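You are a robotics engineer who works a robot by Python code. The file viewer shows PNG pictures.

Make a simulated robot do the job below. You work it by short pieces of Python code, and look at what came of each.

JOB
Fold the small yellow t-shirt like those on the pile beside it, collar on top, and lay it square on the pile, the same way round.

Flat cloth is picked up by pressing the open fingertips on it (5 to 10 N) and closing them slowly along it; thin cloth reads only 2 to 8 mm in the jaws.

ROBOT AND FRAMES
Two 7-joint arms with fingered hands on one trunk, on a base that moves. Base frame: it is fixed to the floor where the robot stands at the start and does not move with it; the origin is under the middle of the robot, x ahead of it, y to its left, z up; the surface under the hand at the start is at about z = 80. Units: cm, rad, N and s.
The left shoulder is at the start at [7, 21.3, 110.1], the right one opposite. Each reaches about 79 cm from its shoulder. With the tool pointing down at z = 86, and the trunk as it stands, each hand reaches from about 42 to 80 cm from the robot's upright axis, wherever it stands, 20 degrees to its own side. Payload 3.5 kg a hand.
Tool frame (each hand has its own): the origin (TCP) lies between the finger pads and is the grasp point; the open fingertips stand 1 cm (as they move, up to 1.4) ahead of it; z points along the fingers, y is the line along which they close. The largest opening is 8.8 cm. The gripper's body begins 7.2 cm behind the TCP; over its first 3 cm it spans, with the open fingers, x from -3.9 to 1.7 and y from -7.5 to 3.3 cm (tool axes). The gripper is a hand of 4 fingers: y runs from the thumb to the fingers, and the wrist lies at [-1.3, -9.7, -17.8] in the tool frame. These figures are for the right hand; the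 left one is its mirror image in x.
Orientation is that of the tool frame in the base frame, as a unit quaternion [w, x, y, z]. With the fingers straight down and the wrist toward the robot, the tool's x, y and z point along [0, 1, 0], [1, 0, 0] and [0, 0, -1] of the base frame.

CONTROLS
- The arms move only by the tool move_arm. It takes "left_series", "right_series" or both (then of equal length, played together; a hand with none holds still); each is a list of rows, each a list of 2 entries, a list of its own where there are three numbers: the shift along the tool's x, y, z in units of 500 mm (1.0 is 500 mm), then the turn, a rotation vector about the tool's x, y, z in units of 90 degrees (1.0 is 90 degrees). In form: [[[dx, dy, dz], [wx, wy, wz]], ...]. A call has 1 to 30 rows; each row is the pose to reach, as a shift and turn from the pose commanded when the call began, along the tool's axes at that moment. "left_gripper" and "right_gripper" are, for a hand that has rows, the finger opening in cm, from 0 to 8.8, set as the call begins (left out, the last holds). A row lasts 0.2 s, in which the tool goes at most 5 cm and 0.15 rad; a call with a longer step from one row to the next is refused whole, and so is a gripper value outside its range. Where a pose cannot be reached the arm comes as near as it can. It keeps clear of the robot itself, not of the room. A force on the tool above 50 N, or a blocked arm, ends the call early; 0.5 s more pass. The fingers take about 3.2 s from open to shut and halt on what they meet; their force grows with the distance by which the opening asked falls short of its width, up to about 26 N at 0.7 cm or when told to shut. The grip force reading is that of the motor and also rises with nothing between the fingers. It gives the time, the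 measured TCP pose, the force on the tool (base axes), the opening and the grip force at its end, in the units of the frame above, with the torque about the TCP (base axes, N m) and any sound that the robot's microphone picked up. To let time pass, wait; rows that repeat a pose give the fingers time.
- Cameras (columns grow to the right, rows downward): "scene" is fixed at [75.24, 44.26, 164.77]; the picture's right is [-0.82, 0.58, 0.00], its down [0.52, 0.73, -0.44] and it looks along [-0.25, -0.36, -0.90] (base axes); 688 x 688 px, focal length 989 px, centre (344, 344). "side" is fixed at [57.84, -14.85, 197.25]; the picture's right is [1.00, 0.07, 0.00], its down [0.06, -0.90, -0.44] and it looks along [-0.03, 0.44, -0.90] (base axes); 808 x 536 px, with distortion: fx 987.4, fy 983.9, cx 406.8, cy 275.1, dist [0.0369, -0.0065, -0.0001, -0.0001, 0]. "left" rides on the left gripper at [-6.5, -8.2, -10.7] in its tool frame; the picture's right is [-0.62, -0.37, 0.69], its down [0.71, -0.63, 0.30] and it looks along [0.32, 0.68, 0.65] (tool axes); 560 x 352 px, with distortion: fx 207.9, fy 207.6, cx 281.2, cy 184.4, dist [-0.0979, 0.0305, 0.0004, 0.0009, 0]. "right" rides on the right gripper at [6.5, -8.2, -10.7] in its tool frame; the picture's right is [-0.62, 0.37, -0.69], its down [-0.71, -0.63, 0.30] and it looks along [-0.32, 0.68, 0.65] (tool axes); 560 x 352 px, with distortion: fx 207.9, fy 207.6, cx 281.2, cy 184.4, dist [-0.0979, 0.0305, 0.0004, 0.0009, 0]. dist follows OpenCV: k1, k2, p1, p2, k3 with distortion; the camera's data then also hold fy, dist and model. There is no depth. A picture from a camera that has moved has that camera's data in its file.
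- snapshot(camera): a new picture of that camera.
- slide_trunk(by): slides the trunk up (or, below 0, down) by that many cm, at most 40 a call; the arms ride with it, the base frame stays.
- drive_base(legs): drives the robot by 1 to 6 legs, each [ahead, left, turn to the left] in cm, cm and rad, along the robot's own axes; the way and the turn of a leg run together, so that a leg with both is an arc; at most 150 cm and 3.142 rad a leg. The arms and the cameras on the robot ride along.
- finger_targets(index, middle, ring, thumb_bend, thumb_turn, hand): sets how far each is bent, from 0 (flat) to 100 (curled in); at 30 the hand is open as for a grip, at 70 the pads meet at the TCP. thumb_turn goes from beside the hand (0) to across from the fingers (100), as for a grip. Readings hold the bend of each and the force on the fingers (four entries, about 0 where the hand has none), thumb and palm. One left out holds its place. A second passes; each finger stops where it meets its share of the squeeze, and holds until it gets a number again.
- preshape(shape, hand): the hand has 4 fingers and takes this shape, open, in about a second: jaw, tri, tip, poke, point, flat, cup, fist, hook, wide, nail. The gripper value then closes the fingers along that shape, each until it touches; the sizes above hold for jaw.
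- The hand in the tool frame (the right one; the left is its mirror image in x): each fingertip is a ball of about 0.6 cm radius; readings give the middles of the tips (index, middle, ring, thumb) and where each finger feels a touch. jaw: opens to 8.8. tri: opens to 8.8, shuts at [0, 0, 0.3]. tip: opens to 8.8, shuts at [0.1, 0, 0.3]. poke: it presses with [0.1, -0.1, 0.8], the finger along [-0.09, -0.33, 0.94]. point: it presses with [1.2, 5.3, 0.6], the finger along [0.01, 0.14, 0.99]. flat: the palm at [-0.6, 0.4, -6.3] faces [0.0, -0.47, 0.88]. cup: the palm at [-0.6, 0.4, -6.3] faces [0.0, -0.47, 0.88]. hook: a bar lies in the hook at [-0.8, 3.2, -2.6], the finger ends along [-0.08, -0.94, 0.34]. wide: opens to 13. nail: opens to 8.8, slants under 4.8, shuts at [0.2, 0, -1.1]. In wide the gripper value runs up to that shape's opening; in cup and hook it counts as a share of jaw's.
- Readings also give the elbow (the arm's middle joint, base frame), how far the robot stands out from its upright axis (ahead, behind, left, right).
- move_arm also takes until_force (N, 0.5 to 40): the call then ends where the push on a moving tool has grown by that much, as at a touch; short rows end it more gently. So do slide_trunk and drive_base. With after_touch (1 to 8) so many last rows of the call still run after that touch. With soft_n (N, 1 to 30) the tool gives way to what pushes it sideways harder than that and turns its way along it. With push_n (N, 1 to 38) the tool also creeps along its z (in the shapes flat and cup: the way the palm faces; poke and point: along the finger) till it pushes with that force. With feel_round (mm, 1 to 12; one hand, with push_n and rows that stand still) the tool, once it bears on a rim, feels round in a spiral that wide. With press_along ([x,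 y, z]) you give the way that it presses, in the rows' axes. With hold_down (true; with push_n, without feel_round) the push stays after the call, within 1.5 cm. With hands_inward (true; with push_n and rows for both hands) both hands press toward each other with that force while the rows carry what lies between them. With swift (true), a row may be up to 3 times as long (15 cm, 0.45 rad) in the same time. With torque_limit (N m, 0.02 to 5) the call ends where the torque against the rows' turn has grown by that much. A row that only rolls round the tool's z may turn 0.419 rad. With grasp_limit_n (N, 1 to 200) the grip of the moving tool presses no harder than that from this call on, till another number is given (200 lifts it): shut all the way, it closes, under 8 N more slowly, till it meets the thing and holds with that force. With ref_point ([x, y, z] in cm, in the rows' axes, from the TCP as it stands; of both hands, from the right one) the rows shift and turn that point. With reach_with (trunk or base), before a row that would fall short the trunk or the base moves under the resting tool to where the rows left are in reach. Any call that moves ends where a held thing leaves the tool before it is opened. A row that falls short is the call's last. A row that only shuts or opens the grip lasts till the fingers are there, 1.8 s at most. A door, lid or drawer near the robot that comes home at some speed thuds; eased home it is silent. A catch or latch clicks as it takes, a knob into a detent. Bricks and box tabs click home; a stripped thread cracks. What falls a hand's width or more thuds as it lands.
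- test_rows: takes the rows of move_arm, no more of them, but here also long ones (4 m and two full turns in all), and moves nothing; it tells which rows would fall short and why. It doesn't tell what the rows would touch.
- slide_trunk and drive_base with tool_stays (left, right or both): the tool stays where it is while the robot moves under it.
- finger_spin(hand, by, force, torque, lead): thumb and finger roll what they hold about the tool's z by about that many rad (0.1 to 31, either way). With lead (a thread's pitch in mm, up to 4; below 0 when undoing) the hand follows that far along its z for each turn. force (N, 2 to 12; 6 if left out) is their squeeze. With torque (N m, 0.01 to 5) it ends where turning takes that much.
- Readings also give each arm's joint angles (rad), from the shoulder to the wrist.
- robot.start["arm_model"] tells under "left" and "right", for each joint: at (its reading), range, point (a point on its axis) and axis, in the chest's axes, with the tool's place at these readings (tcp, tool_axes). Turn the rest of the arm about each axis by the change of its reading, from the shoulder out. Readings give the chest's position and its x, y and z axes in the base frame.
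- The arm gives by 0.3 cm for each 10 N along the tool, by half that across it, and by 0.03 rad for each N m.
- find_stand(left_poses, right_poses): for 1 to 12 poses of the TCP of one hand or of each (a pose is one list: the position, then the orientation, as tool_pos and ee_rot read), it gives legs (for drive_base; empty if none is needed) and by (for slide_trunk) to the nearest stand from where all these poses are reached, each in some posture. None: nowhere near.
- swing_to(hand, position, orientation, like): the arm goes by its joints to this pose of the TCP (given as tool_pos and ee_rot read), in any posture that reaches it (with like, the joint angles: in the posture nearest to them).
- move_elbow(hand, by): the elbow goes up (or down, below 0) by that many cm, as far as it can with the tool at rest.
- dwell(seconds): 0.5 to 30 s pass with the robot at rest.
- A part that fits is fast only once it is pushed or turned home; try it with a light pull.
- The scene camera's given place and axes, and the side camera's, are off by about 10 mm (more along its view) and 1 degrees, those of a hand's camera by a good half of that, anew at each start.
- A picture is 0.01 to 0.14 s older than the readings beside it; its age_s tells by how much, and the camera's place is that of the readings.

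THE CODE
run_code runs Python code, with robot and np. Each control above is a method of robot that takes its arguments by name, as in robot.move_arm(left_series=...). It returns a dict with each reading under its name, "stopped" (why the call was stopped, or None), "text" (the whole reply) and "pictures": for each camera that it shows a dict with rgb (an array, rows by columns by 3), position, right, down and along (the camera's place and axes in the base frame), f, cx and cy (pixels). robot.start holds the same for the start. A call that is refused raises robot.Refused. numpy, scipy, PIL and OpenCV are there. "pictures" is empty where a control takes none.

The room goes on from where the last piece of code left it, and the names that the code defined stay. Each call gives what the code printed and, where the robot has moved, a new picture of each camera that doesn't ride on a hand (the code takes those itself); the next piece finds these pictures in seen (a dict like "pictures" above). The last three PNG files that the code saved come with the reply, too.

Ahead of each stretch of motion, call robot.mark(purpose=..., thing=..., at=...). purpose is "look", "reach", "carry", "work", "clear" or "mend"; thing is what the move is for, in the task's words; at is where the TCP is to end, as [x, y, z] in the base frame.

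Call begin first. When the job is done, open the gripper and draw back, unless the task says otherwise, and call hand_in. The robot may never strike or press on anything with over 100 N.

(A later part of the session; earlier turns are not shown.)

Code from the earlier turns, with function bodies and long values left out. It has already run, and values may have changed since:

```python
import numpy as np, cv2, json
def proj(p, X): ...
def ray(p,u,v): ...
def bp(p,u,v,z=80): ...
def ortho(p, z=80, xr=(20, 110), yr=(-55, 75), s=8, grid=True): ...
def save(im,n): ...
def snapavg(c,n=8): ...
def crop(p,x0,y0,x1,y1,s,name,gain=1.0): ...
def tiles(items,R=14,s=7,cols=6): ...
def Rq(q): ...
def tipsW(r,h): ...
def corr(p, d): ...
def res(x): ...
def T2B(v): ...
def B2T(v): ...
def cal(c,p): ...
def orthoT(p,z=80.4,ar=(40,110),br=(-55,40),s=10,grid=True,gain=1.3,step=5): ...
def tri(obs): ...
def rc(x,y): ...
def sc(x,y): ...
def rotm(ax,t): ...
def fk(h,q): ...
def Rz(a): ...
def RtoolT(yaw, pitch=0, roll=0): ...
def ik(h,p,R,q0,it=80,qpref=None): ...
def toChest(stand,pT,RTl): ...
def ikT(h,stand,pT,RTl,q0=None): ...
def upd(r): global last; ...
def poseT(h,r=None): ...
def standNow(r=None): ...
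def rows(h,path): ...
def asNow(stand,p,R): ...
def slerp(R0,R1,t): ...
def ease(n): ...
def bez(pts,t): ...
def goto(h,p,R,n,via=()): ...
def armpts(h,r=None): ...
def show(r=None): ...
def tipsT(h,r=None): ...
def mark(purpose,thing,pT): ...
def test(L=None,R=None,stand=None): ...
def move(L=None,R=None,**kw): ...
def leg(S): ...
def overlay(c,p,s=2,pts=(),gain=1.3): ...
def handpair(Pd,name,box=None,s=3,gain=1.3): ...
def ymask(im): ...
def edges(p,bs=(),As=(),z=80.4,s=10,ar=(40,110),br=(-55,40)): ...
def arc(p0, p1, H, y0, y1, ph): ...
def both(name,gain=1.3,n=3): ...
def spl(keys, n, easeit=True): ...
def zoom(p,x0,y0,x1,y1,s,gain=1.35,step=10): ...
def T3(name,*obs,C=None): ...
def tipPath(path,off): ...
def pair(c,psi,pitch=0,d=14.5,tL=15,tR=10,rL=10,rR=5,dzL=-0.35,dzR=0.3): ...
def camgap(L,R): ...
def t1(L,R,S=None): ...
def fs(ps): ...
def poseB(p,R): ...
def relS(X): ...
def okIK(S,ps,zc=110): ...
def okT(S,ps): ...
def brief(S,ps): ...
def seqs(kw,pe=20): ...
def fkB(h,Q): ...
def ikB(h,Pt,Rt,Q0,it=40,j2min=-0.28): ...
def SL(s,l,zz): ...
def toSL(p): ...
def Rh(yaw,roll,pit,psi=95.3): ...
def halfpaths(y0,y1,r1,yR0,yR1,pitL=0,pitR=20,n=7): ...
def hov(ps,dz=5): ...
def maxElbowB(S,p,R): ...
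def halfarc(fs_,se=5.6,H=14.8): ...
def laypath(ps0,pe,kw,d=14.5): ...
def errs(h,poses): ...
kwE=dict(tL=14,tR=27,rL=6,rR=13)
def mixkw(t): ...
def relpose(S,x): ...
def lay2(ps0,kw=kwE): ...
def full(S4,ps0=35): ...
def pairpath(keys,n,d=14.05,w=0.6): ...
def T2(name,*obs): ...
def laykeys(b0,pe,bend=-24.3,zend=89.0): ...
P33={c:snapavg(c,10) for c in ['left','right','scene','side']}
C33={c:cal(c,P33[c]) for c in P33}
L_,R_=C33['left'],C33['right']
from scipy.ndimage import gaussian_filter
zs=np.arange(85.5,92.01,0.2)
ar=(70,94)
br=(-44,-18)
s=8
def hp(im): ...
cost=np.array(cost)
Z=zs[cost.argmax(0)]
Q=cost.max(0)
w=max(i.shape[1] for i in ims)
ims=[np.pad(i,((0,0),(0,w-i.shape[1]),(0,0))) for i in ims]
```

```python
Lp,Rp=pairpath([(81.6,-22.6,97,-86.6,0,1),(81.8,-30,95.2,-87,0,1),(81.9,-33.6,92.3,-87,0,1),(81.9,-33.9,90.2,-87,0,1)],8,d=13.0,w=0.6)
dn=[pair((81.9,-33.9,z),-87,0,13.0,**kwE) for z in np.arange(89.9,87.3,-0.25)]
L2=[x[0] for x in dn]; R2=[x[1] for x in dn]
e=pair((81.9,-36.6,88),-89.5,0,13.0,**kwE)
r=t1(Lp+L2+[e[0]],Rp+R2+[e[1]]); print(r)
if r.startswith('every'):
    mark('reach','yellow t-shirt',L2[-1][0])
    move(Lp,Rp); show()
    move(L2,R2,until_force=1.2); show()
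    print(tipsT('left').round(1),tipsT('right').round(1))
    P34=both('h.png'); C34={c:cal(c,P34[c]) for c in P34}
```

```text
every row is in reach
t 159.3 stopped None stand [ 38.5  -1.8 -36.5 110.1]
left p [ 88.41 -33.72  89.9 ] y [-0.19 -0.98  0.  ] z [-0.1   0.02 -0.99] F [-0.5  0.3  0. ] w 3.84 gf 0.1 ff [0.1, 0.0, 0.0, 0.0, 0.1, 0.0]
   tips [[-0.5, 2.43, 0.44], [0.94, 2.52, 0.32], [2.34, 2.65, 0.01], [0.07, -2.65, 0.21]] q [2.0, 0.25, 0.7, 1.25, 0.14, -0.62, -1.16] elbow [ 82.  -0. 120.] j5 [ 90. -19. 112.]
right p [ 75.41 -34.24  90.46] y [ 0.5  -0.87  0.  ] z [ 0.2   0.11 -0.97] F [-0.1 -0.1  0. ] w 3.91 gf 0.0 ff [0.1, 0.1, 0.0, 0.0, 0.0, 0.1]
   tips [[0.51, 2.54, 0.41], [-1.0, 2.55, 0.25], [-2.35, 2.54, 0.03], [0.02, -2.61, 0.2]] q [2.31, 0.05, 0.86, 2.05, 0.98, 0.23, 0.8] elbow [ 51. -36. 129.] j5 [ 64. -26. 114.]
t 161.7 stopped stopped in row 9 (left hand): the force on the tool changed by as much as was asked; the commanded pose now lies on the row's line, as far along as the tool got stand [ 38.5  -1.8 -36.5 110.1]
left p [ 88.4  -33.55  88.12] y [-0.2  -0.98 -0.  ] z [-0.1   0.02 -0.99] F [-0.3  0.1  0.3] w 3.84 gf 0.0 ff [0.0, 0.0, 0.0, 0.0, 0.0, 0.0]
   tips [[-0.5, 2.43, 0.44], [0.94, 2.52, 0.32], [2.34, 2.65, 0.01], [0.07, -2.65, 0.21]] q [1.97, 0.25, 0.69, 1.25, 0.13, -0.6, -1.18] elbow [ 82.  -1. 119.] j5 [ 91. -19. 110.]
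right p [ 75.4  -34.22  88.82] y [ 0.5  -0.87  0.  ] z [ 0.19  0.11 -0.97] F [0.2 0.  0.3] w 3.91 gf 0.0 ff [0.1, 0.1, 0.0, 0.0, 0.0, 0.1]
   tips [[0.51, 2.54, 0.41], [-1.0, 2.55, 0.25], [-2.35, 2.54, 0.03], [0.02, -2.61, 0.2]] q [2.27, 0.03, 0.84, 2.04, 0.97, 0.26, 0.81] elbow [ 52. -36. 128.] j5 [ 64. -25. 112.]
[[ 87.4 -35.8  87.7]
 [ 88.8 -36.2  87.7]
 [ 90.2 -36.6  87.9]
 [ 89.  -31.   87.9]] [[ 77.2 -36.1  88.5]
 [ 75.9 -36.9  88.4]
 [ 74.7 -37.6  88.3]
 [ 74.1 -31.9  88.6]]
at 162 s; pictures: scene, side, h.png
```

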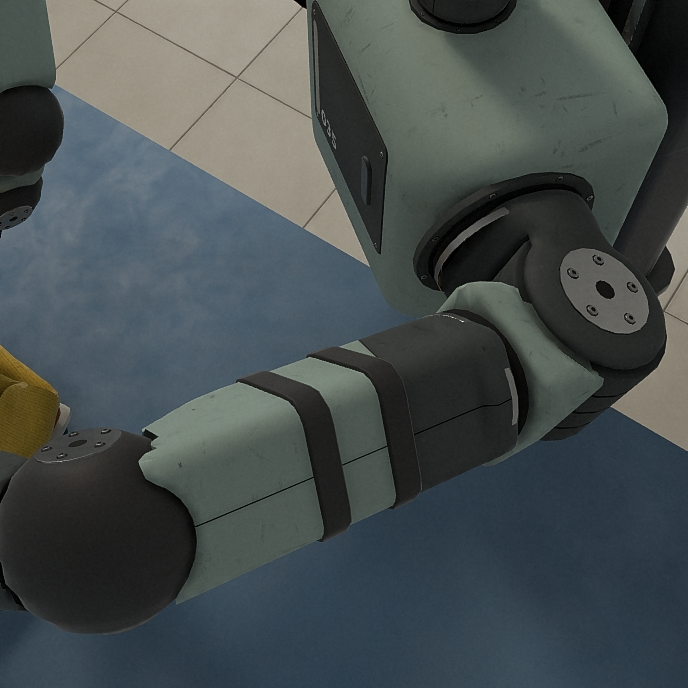

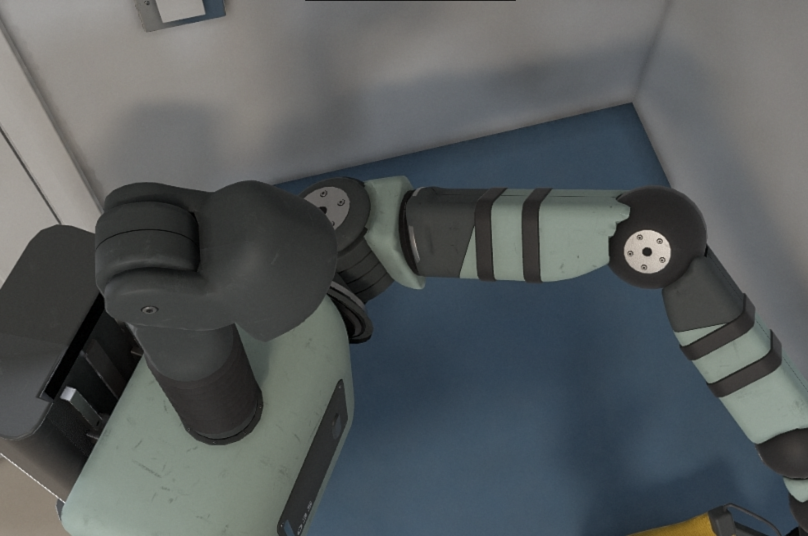

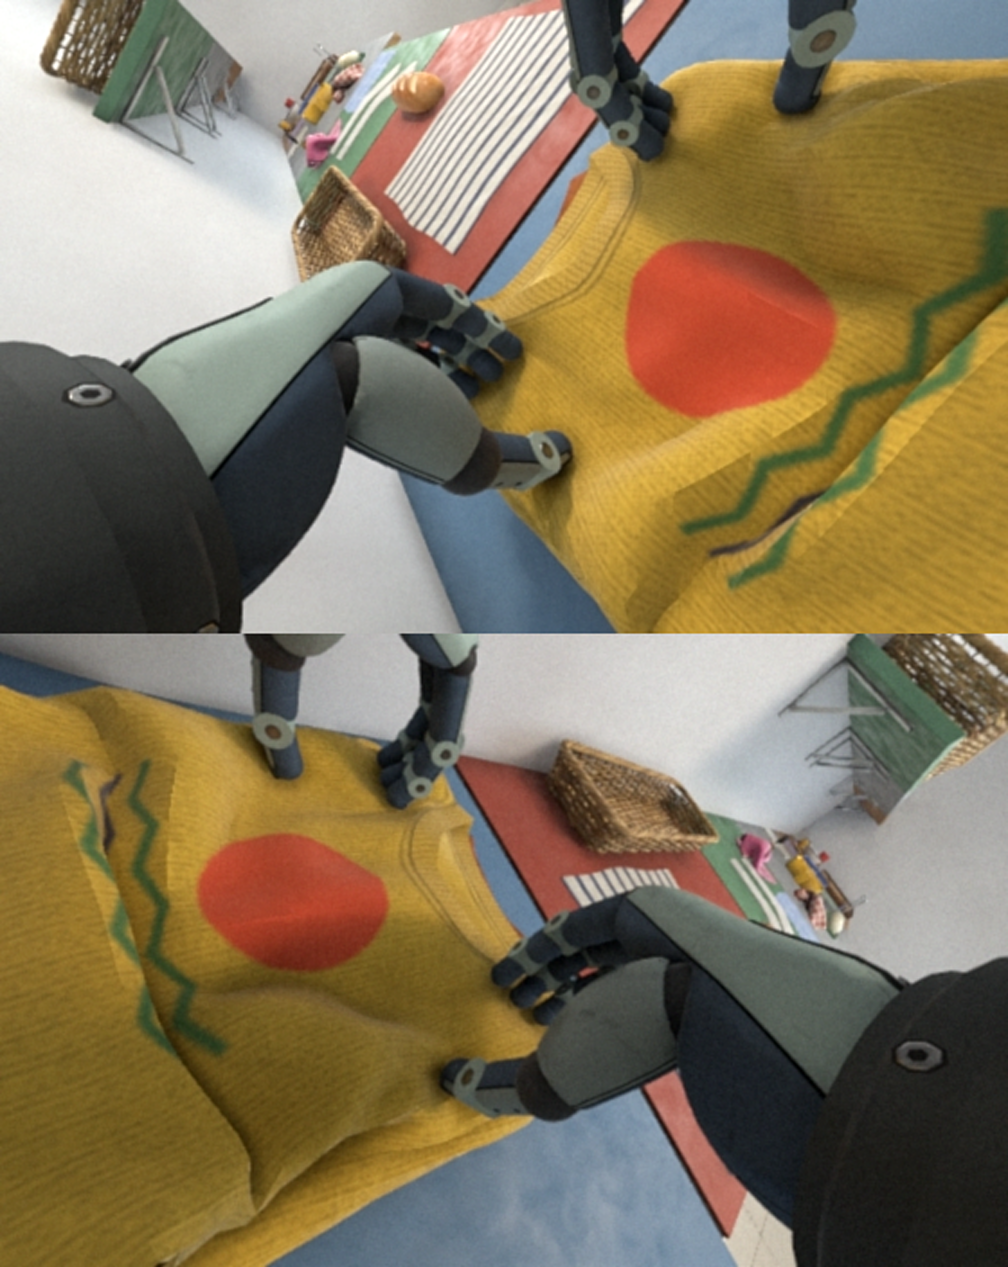

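```python
pL,RL=poseT('left'); pR,RR=poseT('right')
fr=[0,0.08,0.28,0.55,0.8,0.95,1.0]; dz=[-0.3,-0.45,-0.45,-0.45,-0.45,-0.45,-0.45]
Lp=[(pL+np.array([-0.05*f,-2.0*f,z]),RL) for f,z in zip(fr,dz)]
Rp=[(pR+np.array([0.05*f,-2.9*f,z-0.1]),RR) for f,z in zip(fr,dz)]
r=t1(Lp,Rp); print(r)
if r.startswith('every'):
    mark('work','yellow t-shirt',Lp[-1][0])
    move(Lp,Rp); show()
    P35=both('h.png'); C35={c:cal(c,P35[c]) for c in P35}
    o=np.hstack([orthoT(C35['left'],z=88,ar=(66,98),br=(-50,-15),s=16,step=2),orthoT(C35['right'],z=88,ar=(66,98),br=(-50,-15),s=16,step=2)])
    save(o,'o.png')
```

```text
every row is in reach
t 164.1 stopped None stand [ 38.5  -1.8 -36.5 110.1]
left p [ 88.33 -35.54  87.67] y [-0.2  -0.98 -0.  ] z [-0.1   0.02 -0.99] F [-0.5  0.9  0.8] w 3.76 gf 0.1 ff [0.0, 0.0, 0.1, 0.0, 0.0, 0.0]
   tips [[-0.5, 2.43, 0.44], [0.94, 2.52, 0.32], [2.27, 2.52, -0.01], [0.05, -2.59, 0.37]] q [1.93, 0.18, 0.7, 1.15, 0.12, -0.63, -1.16] elbow [ 82.  -3. 118.] j5 [ 90. -21. 109.]
right p [ 75.48 -37.12  88.3 ] y [ 0.5  -0.87  0.  ] z [ 0.19  0.11 -0.97] F [0.2 0.6 0.5] w 3.8 gf 0.0 ff [0.1, 0.0, 0.0, 0.0, 0.1, 0.0]
   tips [[0.51, 2.54, 0.41], [-1.0, 2.55, 0.25], [-2.35, 2.54, 0.03], [-0.04, -2.47, 0.31]] q [2.25, 0.09, 0.78, 2.01, 0.91, 0.28, 0.71] elbow [ 51. -38. 127.] j5 [ 64. -29. 112.]
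at 165 s; pictures: scene, side, h.png, o.png
```

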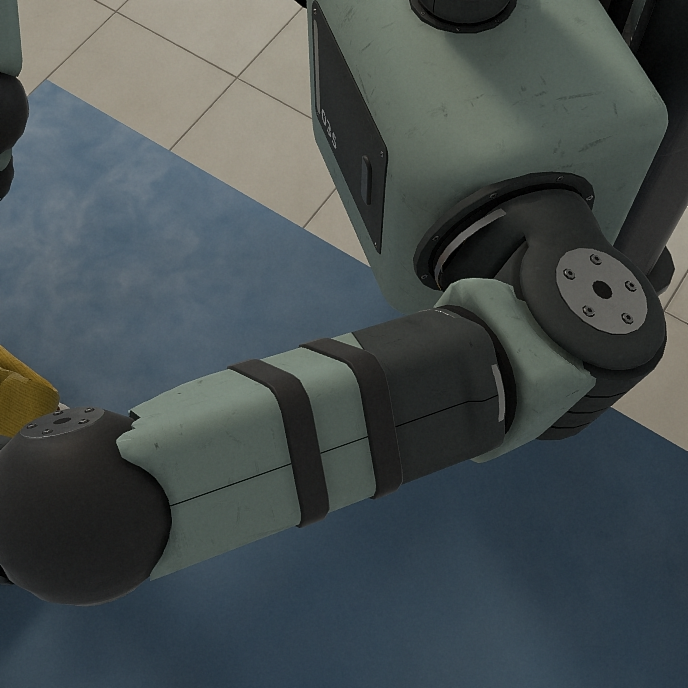

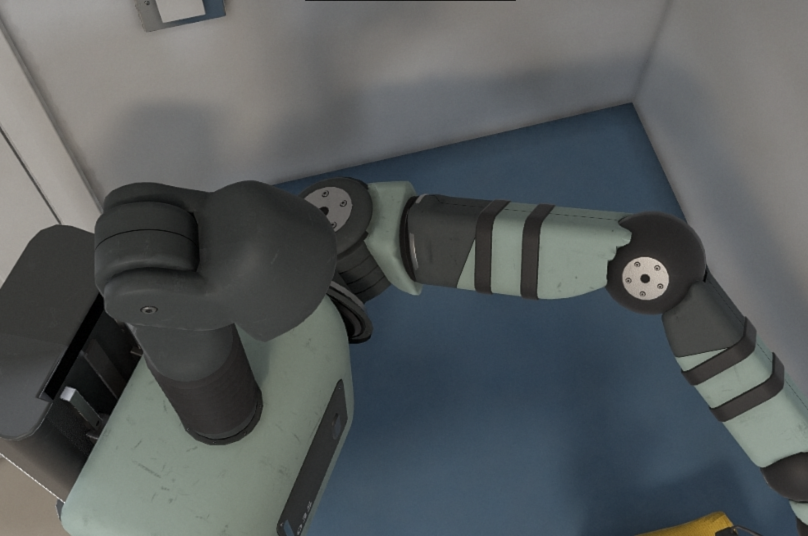

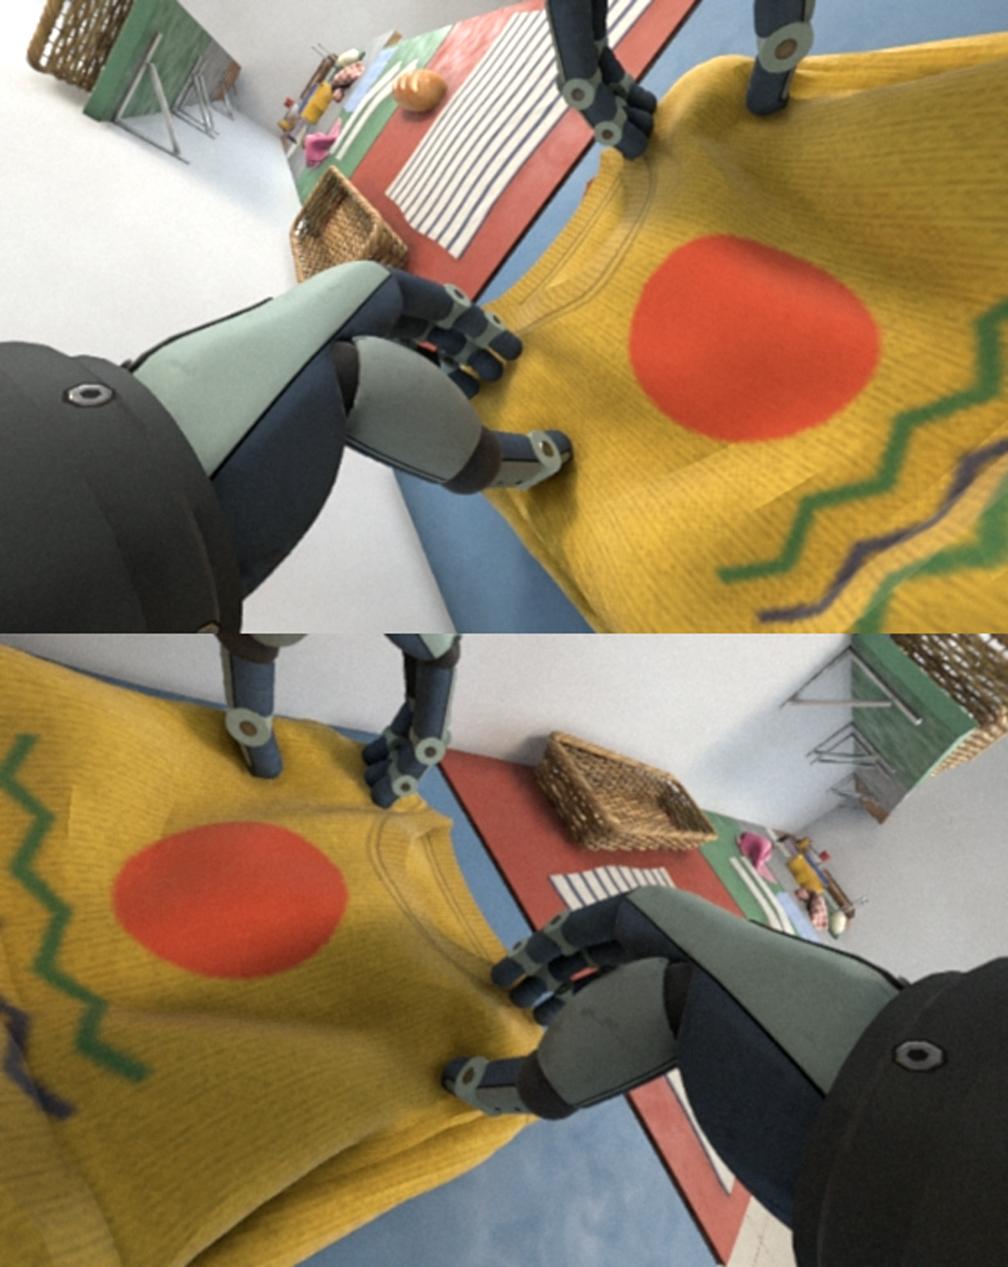

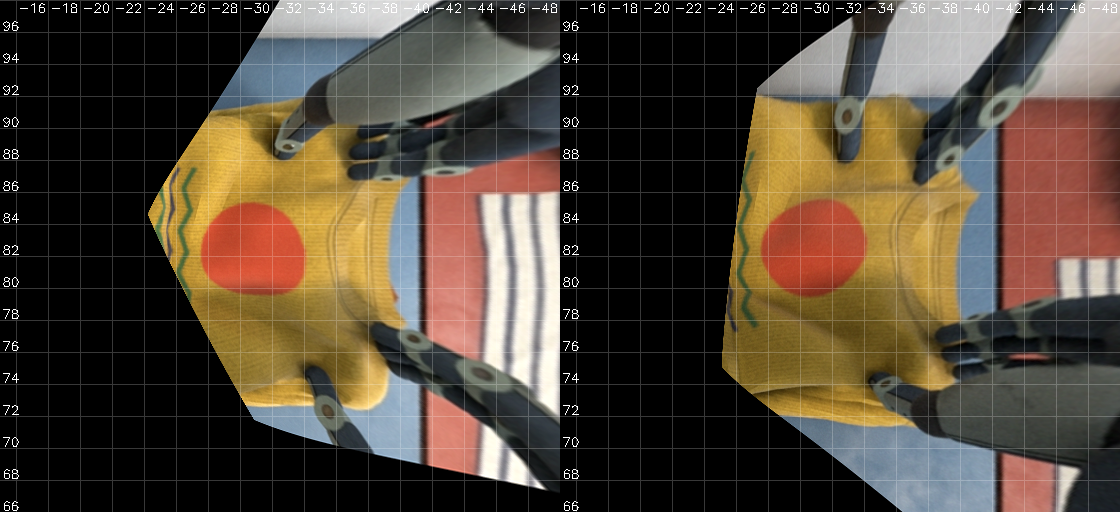

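```python
P35={c:snapavg(c,8) for c in ['left','right','scene','side']}; C35={c:cal(c,P35[c]) for c in P35}
save(zoom(P35['left'],250,20,450,220,5,gain=1.5),'zl.png')
save(zoom(P35['right'],170,40,330,230,5,gain=1.5),'zr.png')
a=np.hstack([zoom(P33['scene'],0,330,90,450,5,gain=1.8),zoom(P35['scene'],0,330,90,450,5,gain=1.8)])
b=np.hstack([zoom(P33['side'],630,496,750,536,3.75,gain=1.8),zoom(P35['side'],630,496,750,536,3.75,gain=1.8)])
save(np.vstack([a,b]),'zs.png')
```

```text
at 165 s; pictures: zl.png, zr.png, zs.png
```

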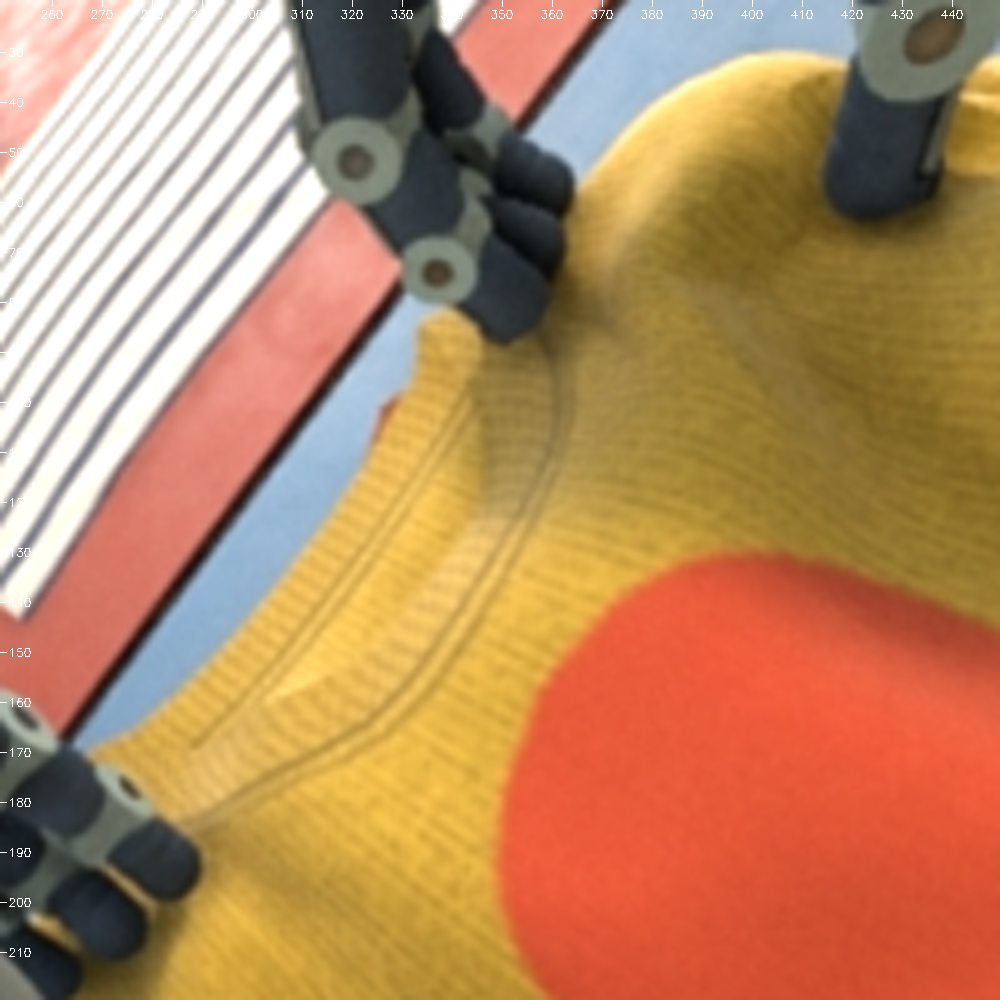

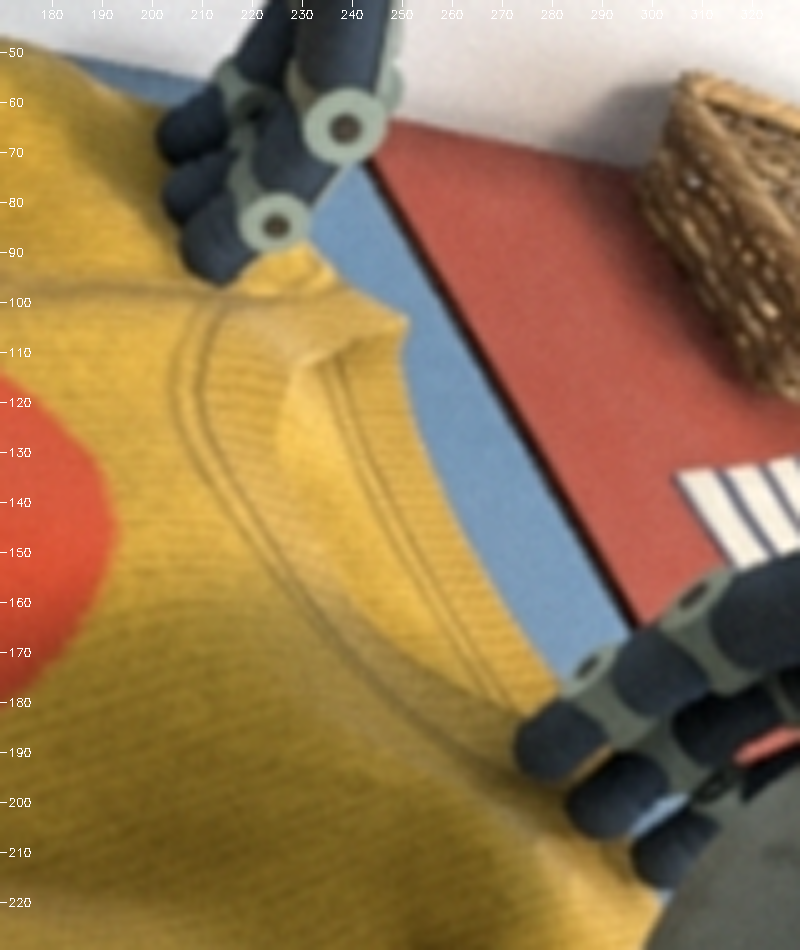

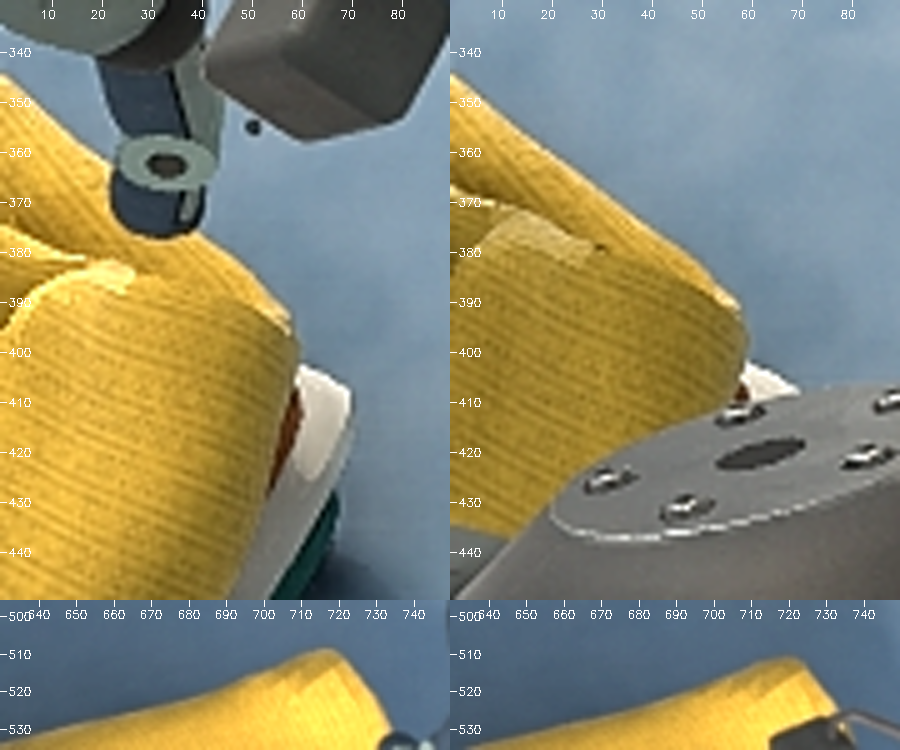

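```python
pL,RL=poseT('left'); pR,RR=poseT('right')
def tail(p,R,pe,Re,via,n):
    a=[(p+np.array([0,-0.4,0.0]),R),(p+np.array([0,-0.85,0.25]),R),(p+np.array([0,-1.05,1.3]),R)]
    p0=a[-1][0]; ts=0.35*np.arange(1,n+1)/n+0.65*ease(n)
    return a+[(bez([p0,p0+[0,0,7],via,pe],t),slerp(R,Re,np.clip((t-0.05)/0.95,0,1))) for t in ts]
for yawR,pe in [(0,(65,-50,101)),(-10,(65,-51,101)),(-20,(66,-52,101))]:
    Lp=tail(pL,RL,np.array([84,-13,102.]),RtoolT(-95,0,-6),np.array([87,-25,102.]),14)
    Rp=tail(pR,RR,np.array(pe,float),RtoolT(yawR,0,5),np.array([70,-45,101.]),14)
    r=t1(Lp,Rp); print(yawR,r)
    if r.startswith('every'): break
print(max(np.linalg.norm(Lp[i+1][0]-Lp[i][0]) for i in range(len(Lp)-1)))
```

```text
0 every row is in reach
3.1112220723060036
at 165 s; pictures: scene, side
```

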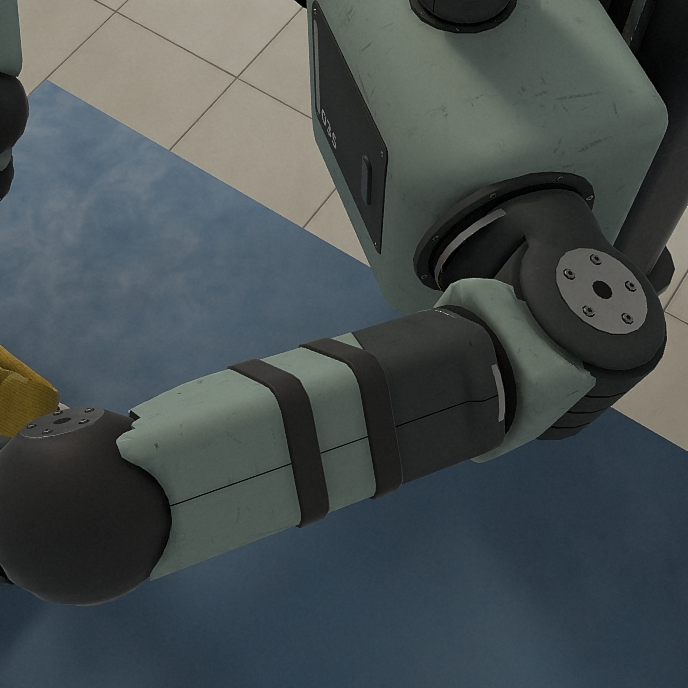

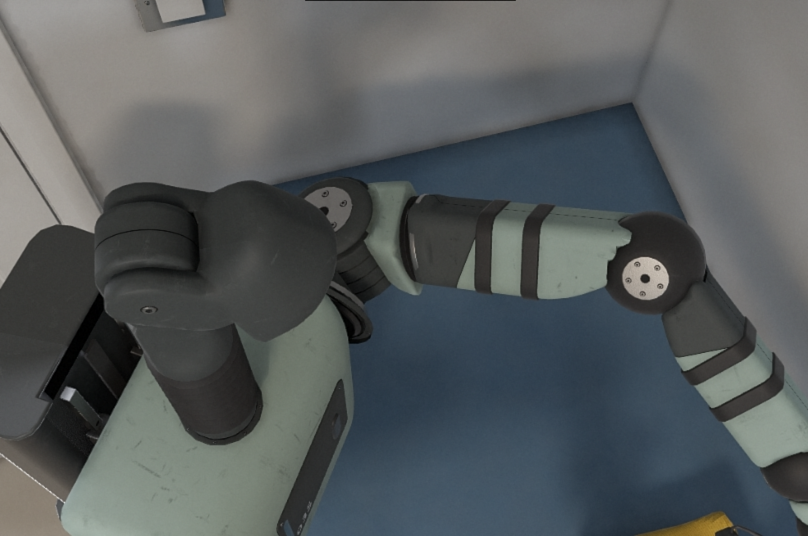

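```python
Lp=tail(pL,RL,np.array([85,-15,102.]),RtoolT(-97,0,-6),np.array([87,-26,102.]),14)
r=t1(Lp,Rp); print(r)
if r.startswith('every'):
    mark('clear','yellow t-shirt',Lp[-1][0])
    move(Lp,Rp); show()
    P36=both('h.png',n=6); C36={c:cal(c,P36[c]) for c in P36}
    o=np.hstack([orthoT(C36['left'],z=87.8,ar=(66,98),br=(-50,-15),s=16,step=2),orthoT(C36['right'],z=87.8,ar=(66,98),br=(-50,-15),s=16,step=2)])
    save(o,'o.png')
```

```text
every row is in reach
t 168.5 stopped None stand [ 38.5  -1.8 -36.5 110.2]
left p [ 84.96 -14.95 101.91] y [-0.12 -0.99 -0.  ] z [-0.11  0.01 -0.99] F [-0.1  0.  -0.4] w 3.76 gf 0.0 ff [0.0, 0.0, 0.1, 0.1, 0.1, 0.0]
   tips [[-0.5, 2.43, 0.44], [0.94, 2.52, 0.32], [2.27, 2.52, -0.01], [0.05, -2.59, 0.37]] q [2.68, 0.76, 0.51, 1.95, 0.36, -0.64, -1.2] elbow [ 78.  20. 129.] j5 [ 86.  -1. 124.]
right p [ 65.01 -50.06 100.88] y [ 1.  0. -0.] z [-0.    0.09 -1.  ] F [ 0.  -0.2 -0.1] w 3.84 gf 0.1 ff [0.1, 0.0, 0.0, 0.0, 0.0, 0.0]
   tips [[0.51, 2.54, 0.41], [-1.0, 2.55, 0.25], [-2.35, 2.54, 0.03], [0.0, -2.51, 0.25]] q [2.68, 0.84, 0.48, 1.88, 0.51, -0.44, -1.05] elbow [ 28. -47. 127.] j5 [ 50. -51. 123.]
at 168 s; pictures: scene, side, h.png, o.png
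```

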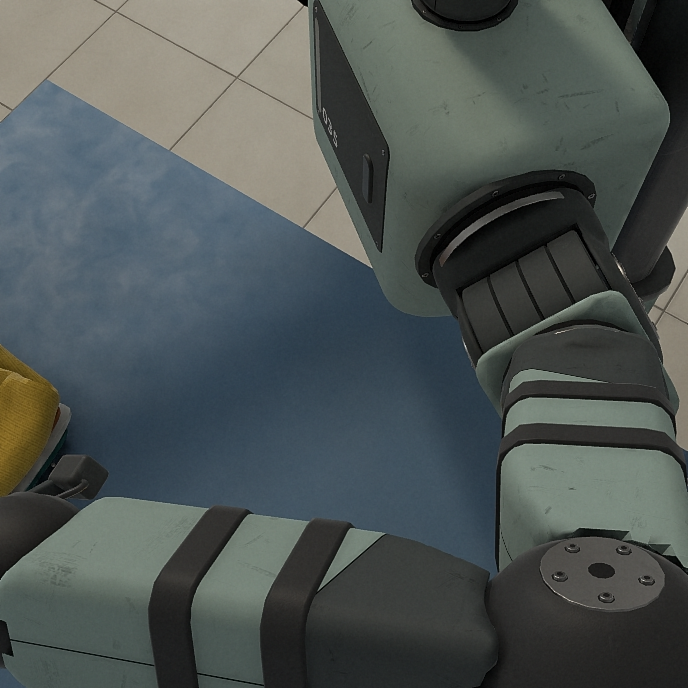

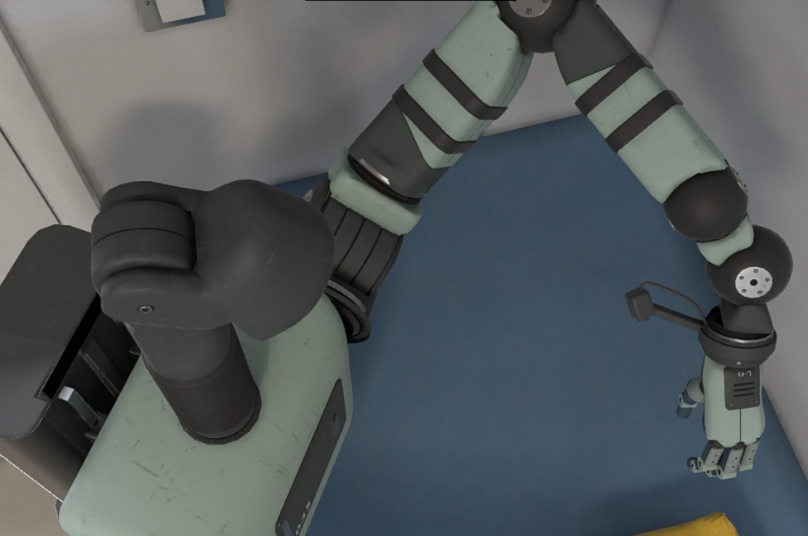

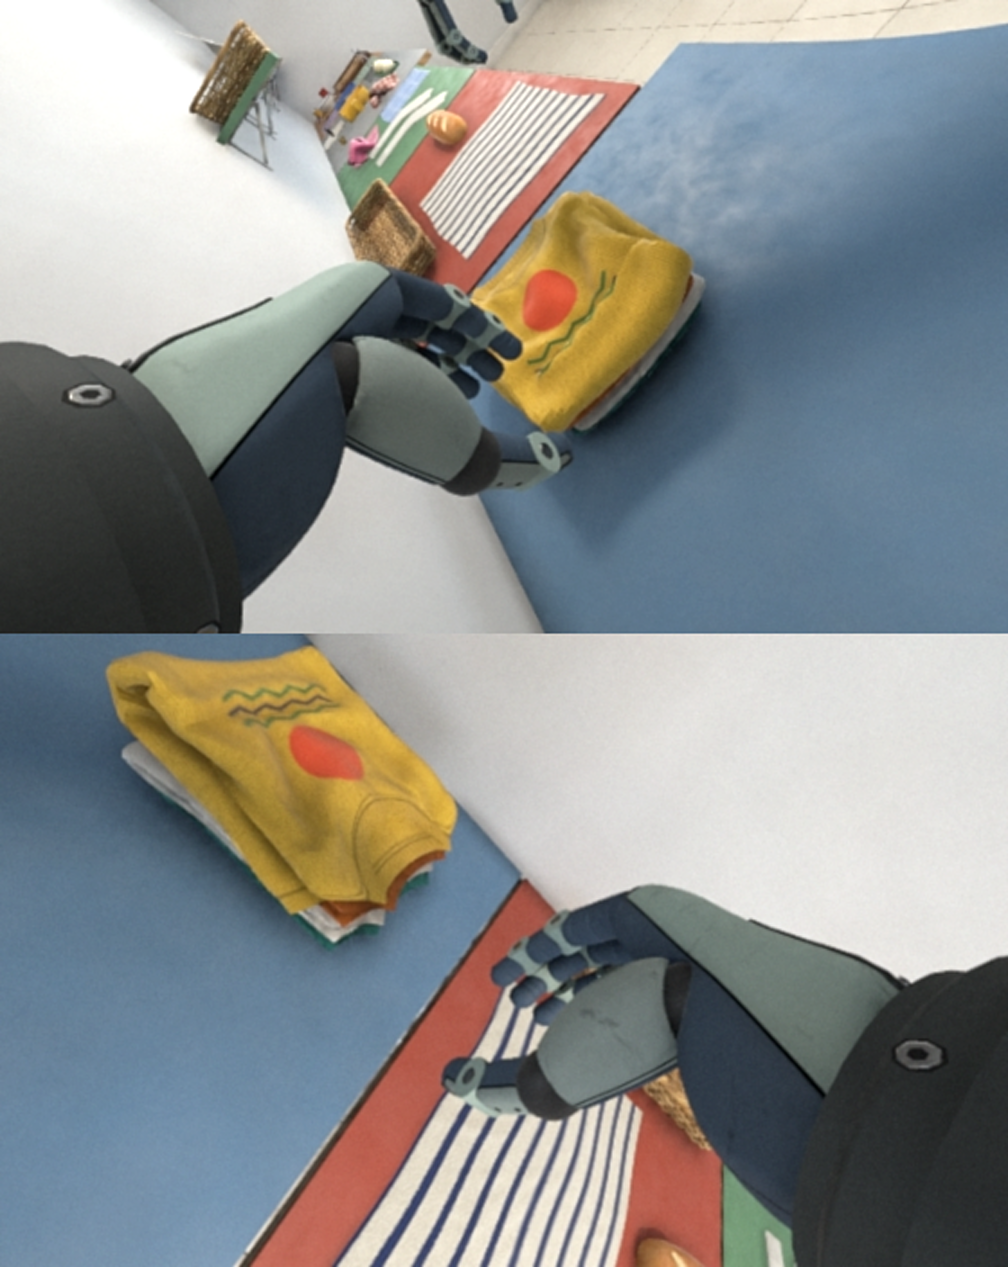

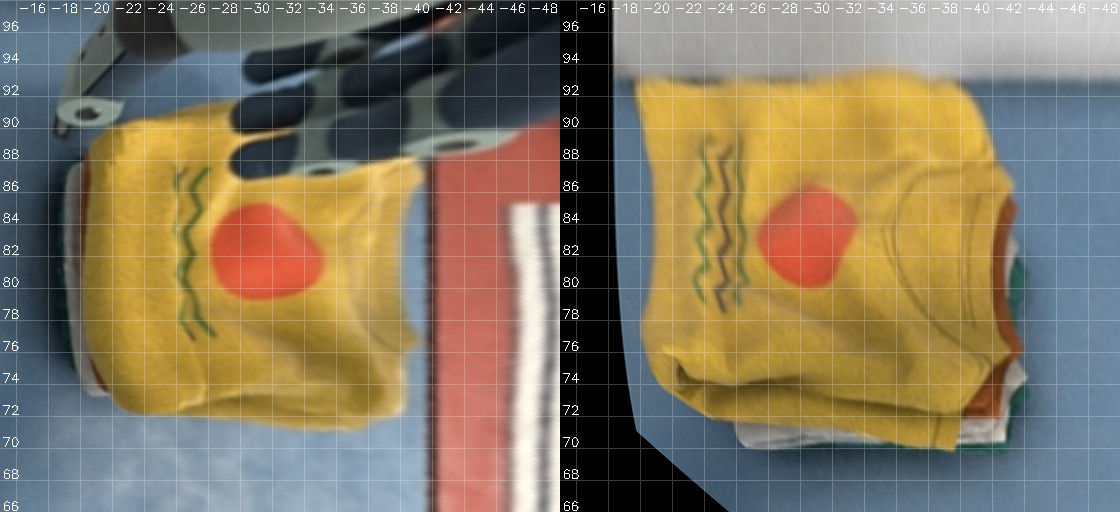

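```python
P36={c:snapavg(c,12) for c in ['left','right','scene','side']}; C36={c:cal(c,P36[c]) for c in P36}
save(zoom(P36['left'],250,95,405,250,6,gain=1.5),'zl.png')
save(zoom(P36['right'],50,0,265,185,5,gain=1.5),'zr.png')
print(B2T(C36['left']['position']).round(1),B2T(C36['right']['position']).round(1))
```

```text
[ 81.   -6.2 113.4] [ 56.7 -45.2 111.8]
at 168 s; pictures: zl.png, zr.png
```

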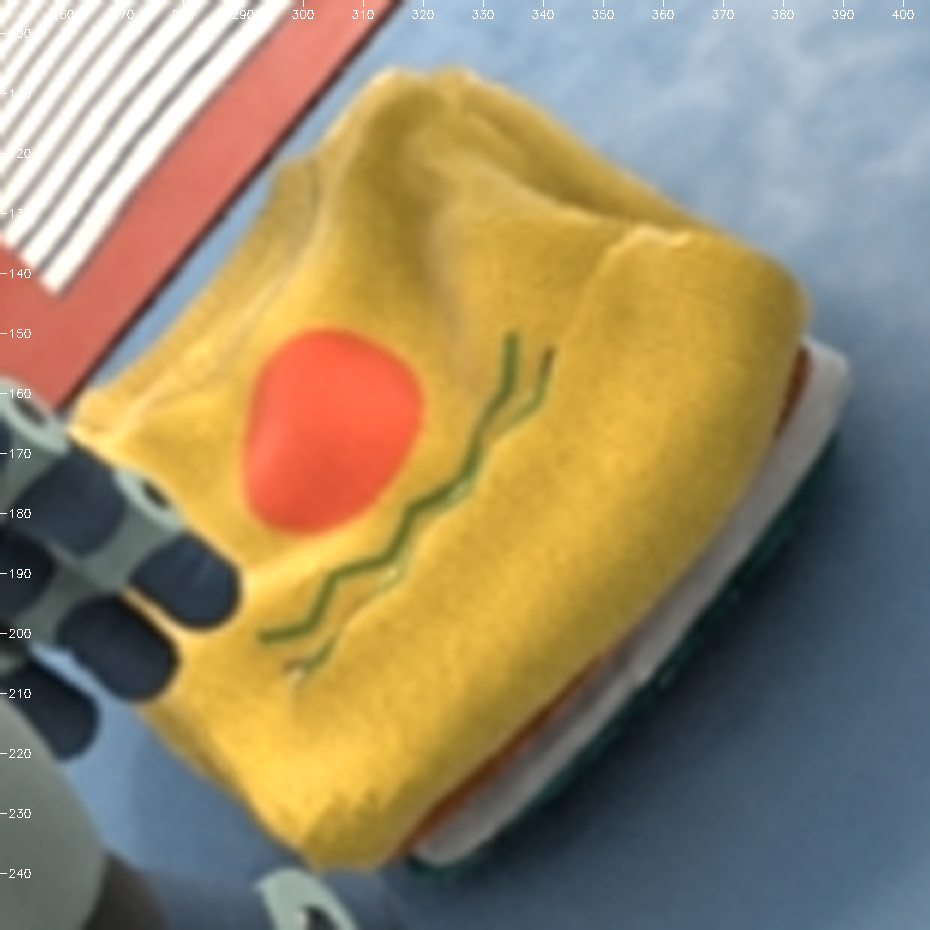

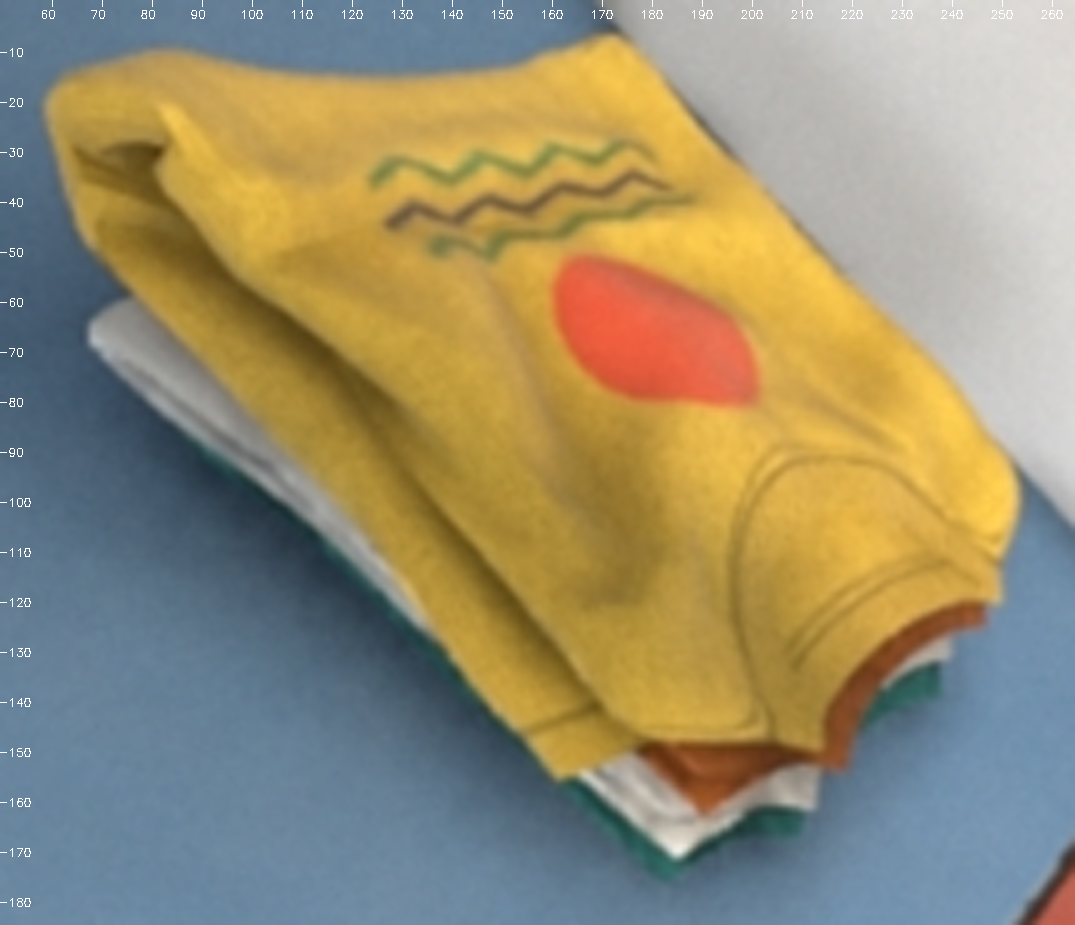

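```python
L_,R_=C36['left'],C36['right']
T2('hem near corner',(L_,(326,106)),(R_,(161,155)))
T2('near shoulder',(L_,(314,106)),(R_,(178,147)))
T2('near collar tip',(L_,(296,122)),(R_,(214,150)))
T2('far collar tip',(L_,(264,160)),(R_,(249,119)))
T2('green1 near',(L_,(335,150)),(R_,(136,50)))
T2('dark near',(L_,(341.5,152.5)),(R_,(127,45)))
T2('green1 far',(L_,(293,200.5)),(R_,(188,39)))
T2('green2 far',(L_,(298,209)),(R_,(181,32)))
T2('roll crest near',(L_,(357,133)),(R_,(83,21)))
T2('roll far corner',(L_,(303,236)),(R_,(173,7)))
T2('white near-left',(L_,(390,155)),(R_,(68,66)))
for nm,uv,z in [('orange near shoulder',(191,162),85.3),('orange near tip',(219,153),85.5),('orange far tip',(247,124),85.5),('white near shoulder',(185,171),83.3),('green near shoulder',(183,176),81.3)]:
    print(nm,B2T(bp(R_,*uv,z=z)).round(1))
for nm,uv in [('hem corner',(161,155)),('low mid',(115,102)),('low left',(68,48)),('far shoulder',(253,97))]:
    print(nm,[B2T(bp(R_,*uv,z=z)).round(1).tolist() for z in (85,86,87,88)])
```

```text
hem near corner [ 70.63 -39.15  86.27] [[-0.4, 0.1], [-0.7, 0.1]]
near shoulder [ 72.2  -39.97  87.89] [[-0.3, 0.0], [-0.5, 0.1]]
near collar tip [ 76.63 -43.01  86.71] [[-1.2, 0.1], [-1.7, 0.5]]
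far collar tip [ 87.22 -42.97  86.89] [[-1.2, -0.1], [-1.5, 0.5]]
green1 near [ 77.35 -27.31  89.31] [[-1.6, 0.3], [-2.1, -0.0]]
dark near [ 77.08 -26.23  89.09] [[-1.6, 0.4], [-2.1, -0.1]]
green1 far [ 87.37 -27.2   89.05] [[-1.6, 0.1], [-1.6, 0.3]]
green2 far [ 87.67 -25.54  88.77] [[-1.6, 0.1], [-1.6, 0.2]]
roll crest near [ 73.8  -24.64  90.97] [[1.2, -0.4], [2.2, 0.5]]
roll far corner [ 89.59 -21.48  89.35] [[-3.5, 0.1], [-3.2, 0.3]]
white near-left [ 72.39 -23.12  83.74] [[-1.5, 0.5], [-2.6, -0.5]]
orange near shoulder [ 73.6 -42.1  85.3]
orange near tip [ 78.1 -43.9  85.5]
orange far tip [ 87.9 -43.4  85.5]
white near shoulder [ 73.  -42.3  83.3]
green near shoulder [ 73.3 -42.5  81.3]
hem corner [[71.4, -38.9, 85.0], [70.9, -39.1, 86.0], [70.3, -39.4, 87.0], [69.8, -39.6, 88.0]]
low mid [[72.5, -30.1, 85.0], [72.0, -30.7, 86.0], [71.4, -31.2, 87.0], [70.8, -31.8, 88.0]]
low left [[73.7, -22.1, 85.0], [73.1, -22.9, 86.0], [72.5, -23.8, 87.0], [71.8, -24.7, 88.0]]
far shoulder [[96.1, -40.0, 85.0], [94.6, -40.1, 86.0], [93.2, -40.3, 87.0], [91.7, -40.5, 88.0]]
at 168 s; pictures: none, as the robot has not moved
```

```python
a=zoom(P35['left'],250,250,350,352,5,gain=1.5); b=zoom(P34['left'],260,250,360,352,5,gain=1.5)
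c=zoom(P33['left'],250,175,350,277,5,gain=1.5); d=zoom(P36['left'],240,160,340,262,5,gain=1.5)
save(np.vstack([np.hstack([a,b]),np.hstack([c,d])]),'far.png')
o=np.vstack([np.hstack([orthoT(C[k],z=86.5,ar=(82,98),br=(-46,-18),s=20,step=2) for C,k in pr]) for pr in [((C35,'left'),(C34,'left')),((C33,'left'),(C36,'left'))]])
save(o,'o.png')
print([B2T(C['left']['position']).round(1) for C in (C35,C34,C33,C36)])
```

```text
[array([ 85. , -26.4,  99.1]), array([ 85. , -24.5,  99.5]), array([ 84.7, -13.1, 108.2]), array([ 81. ,  -6.2, 113.4])]
at 168 s; pictures: far.png, o.png
```

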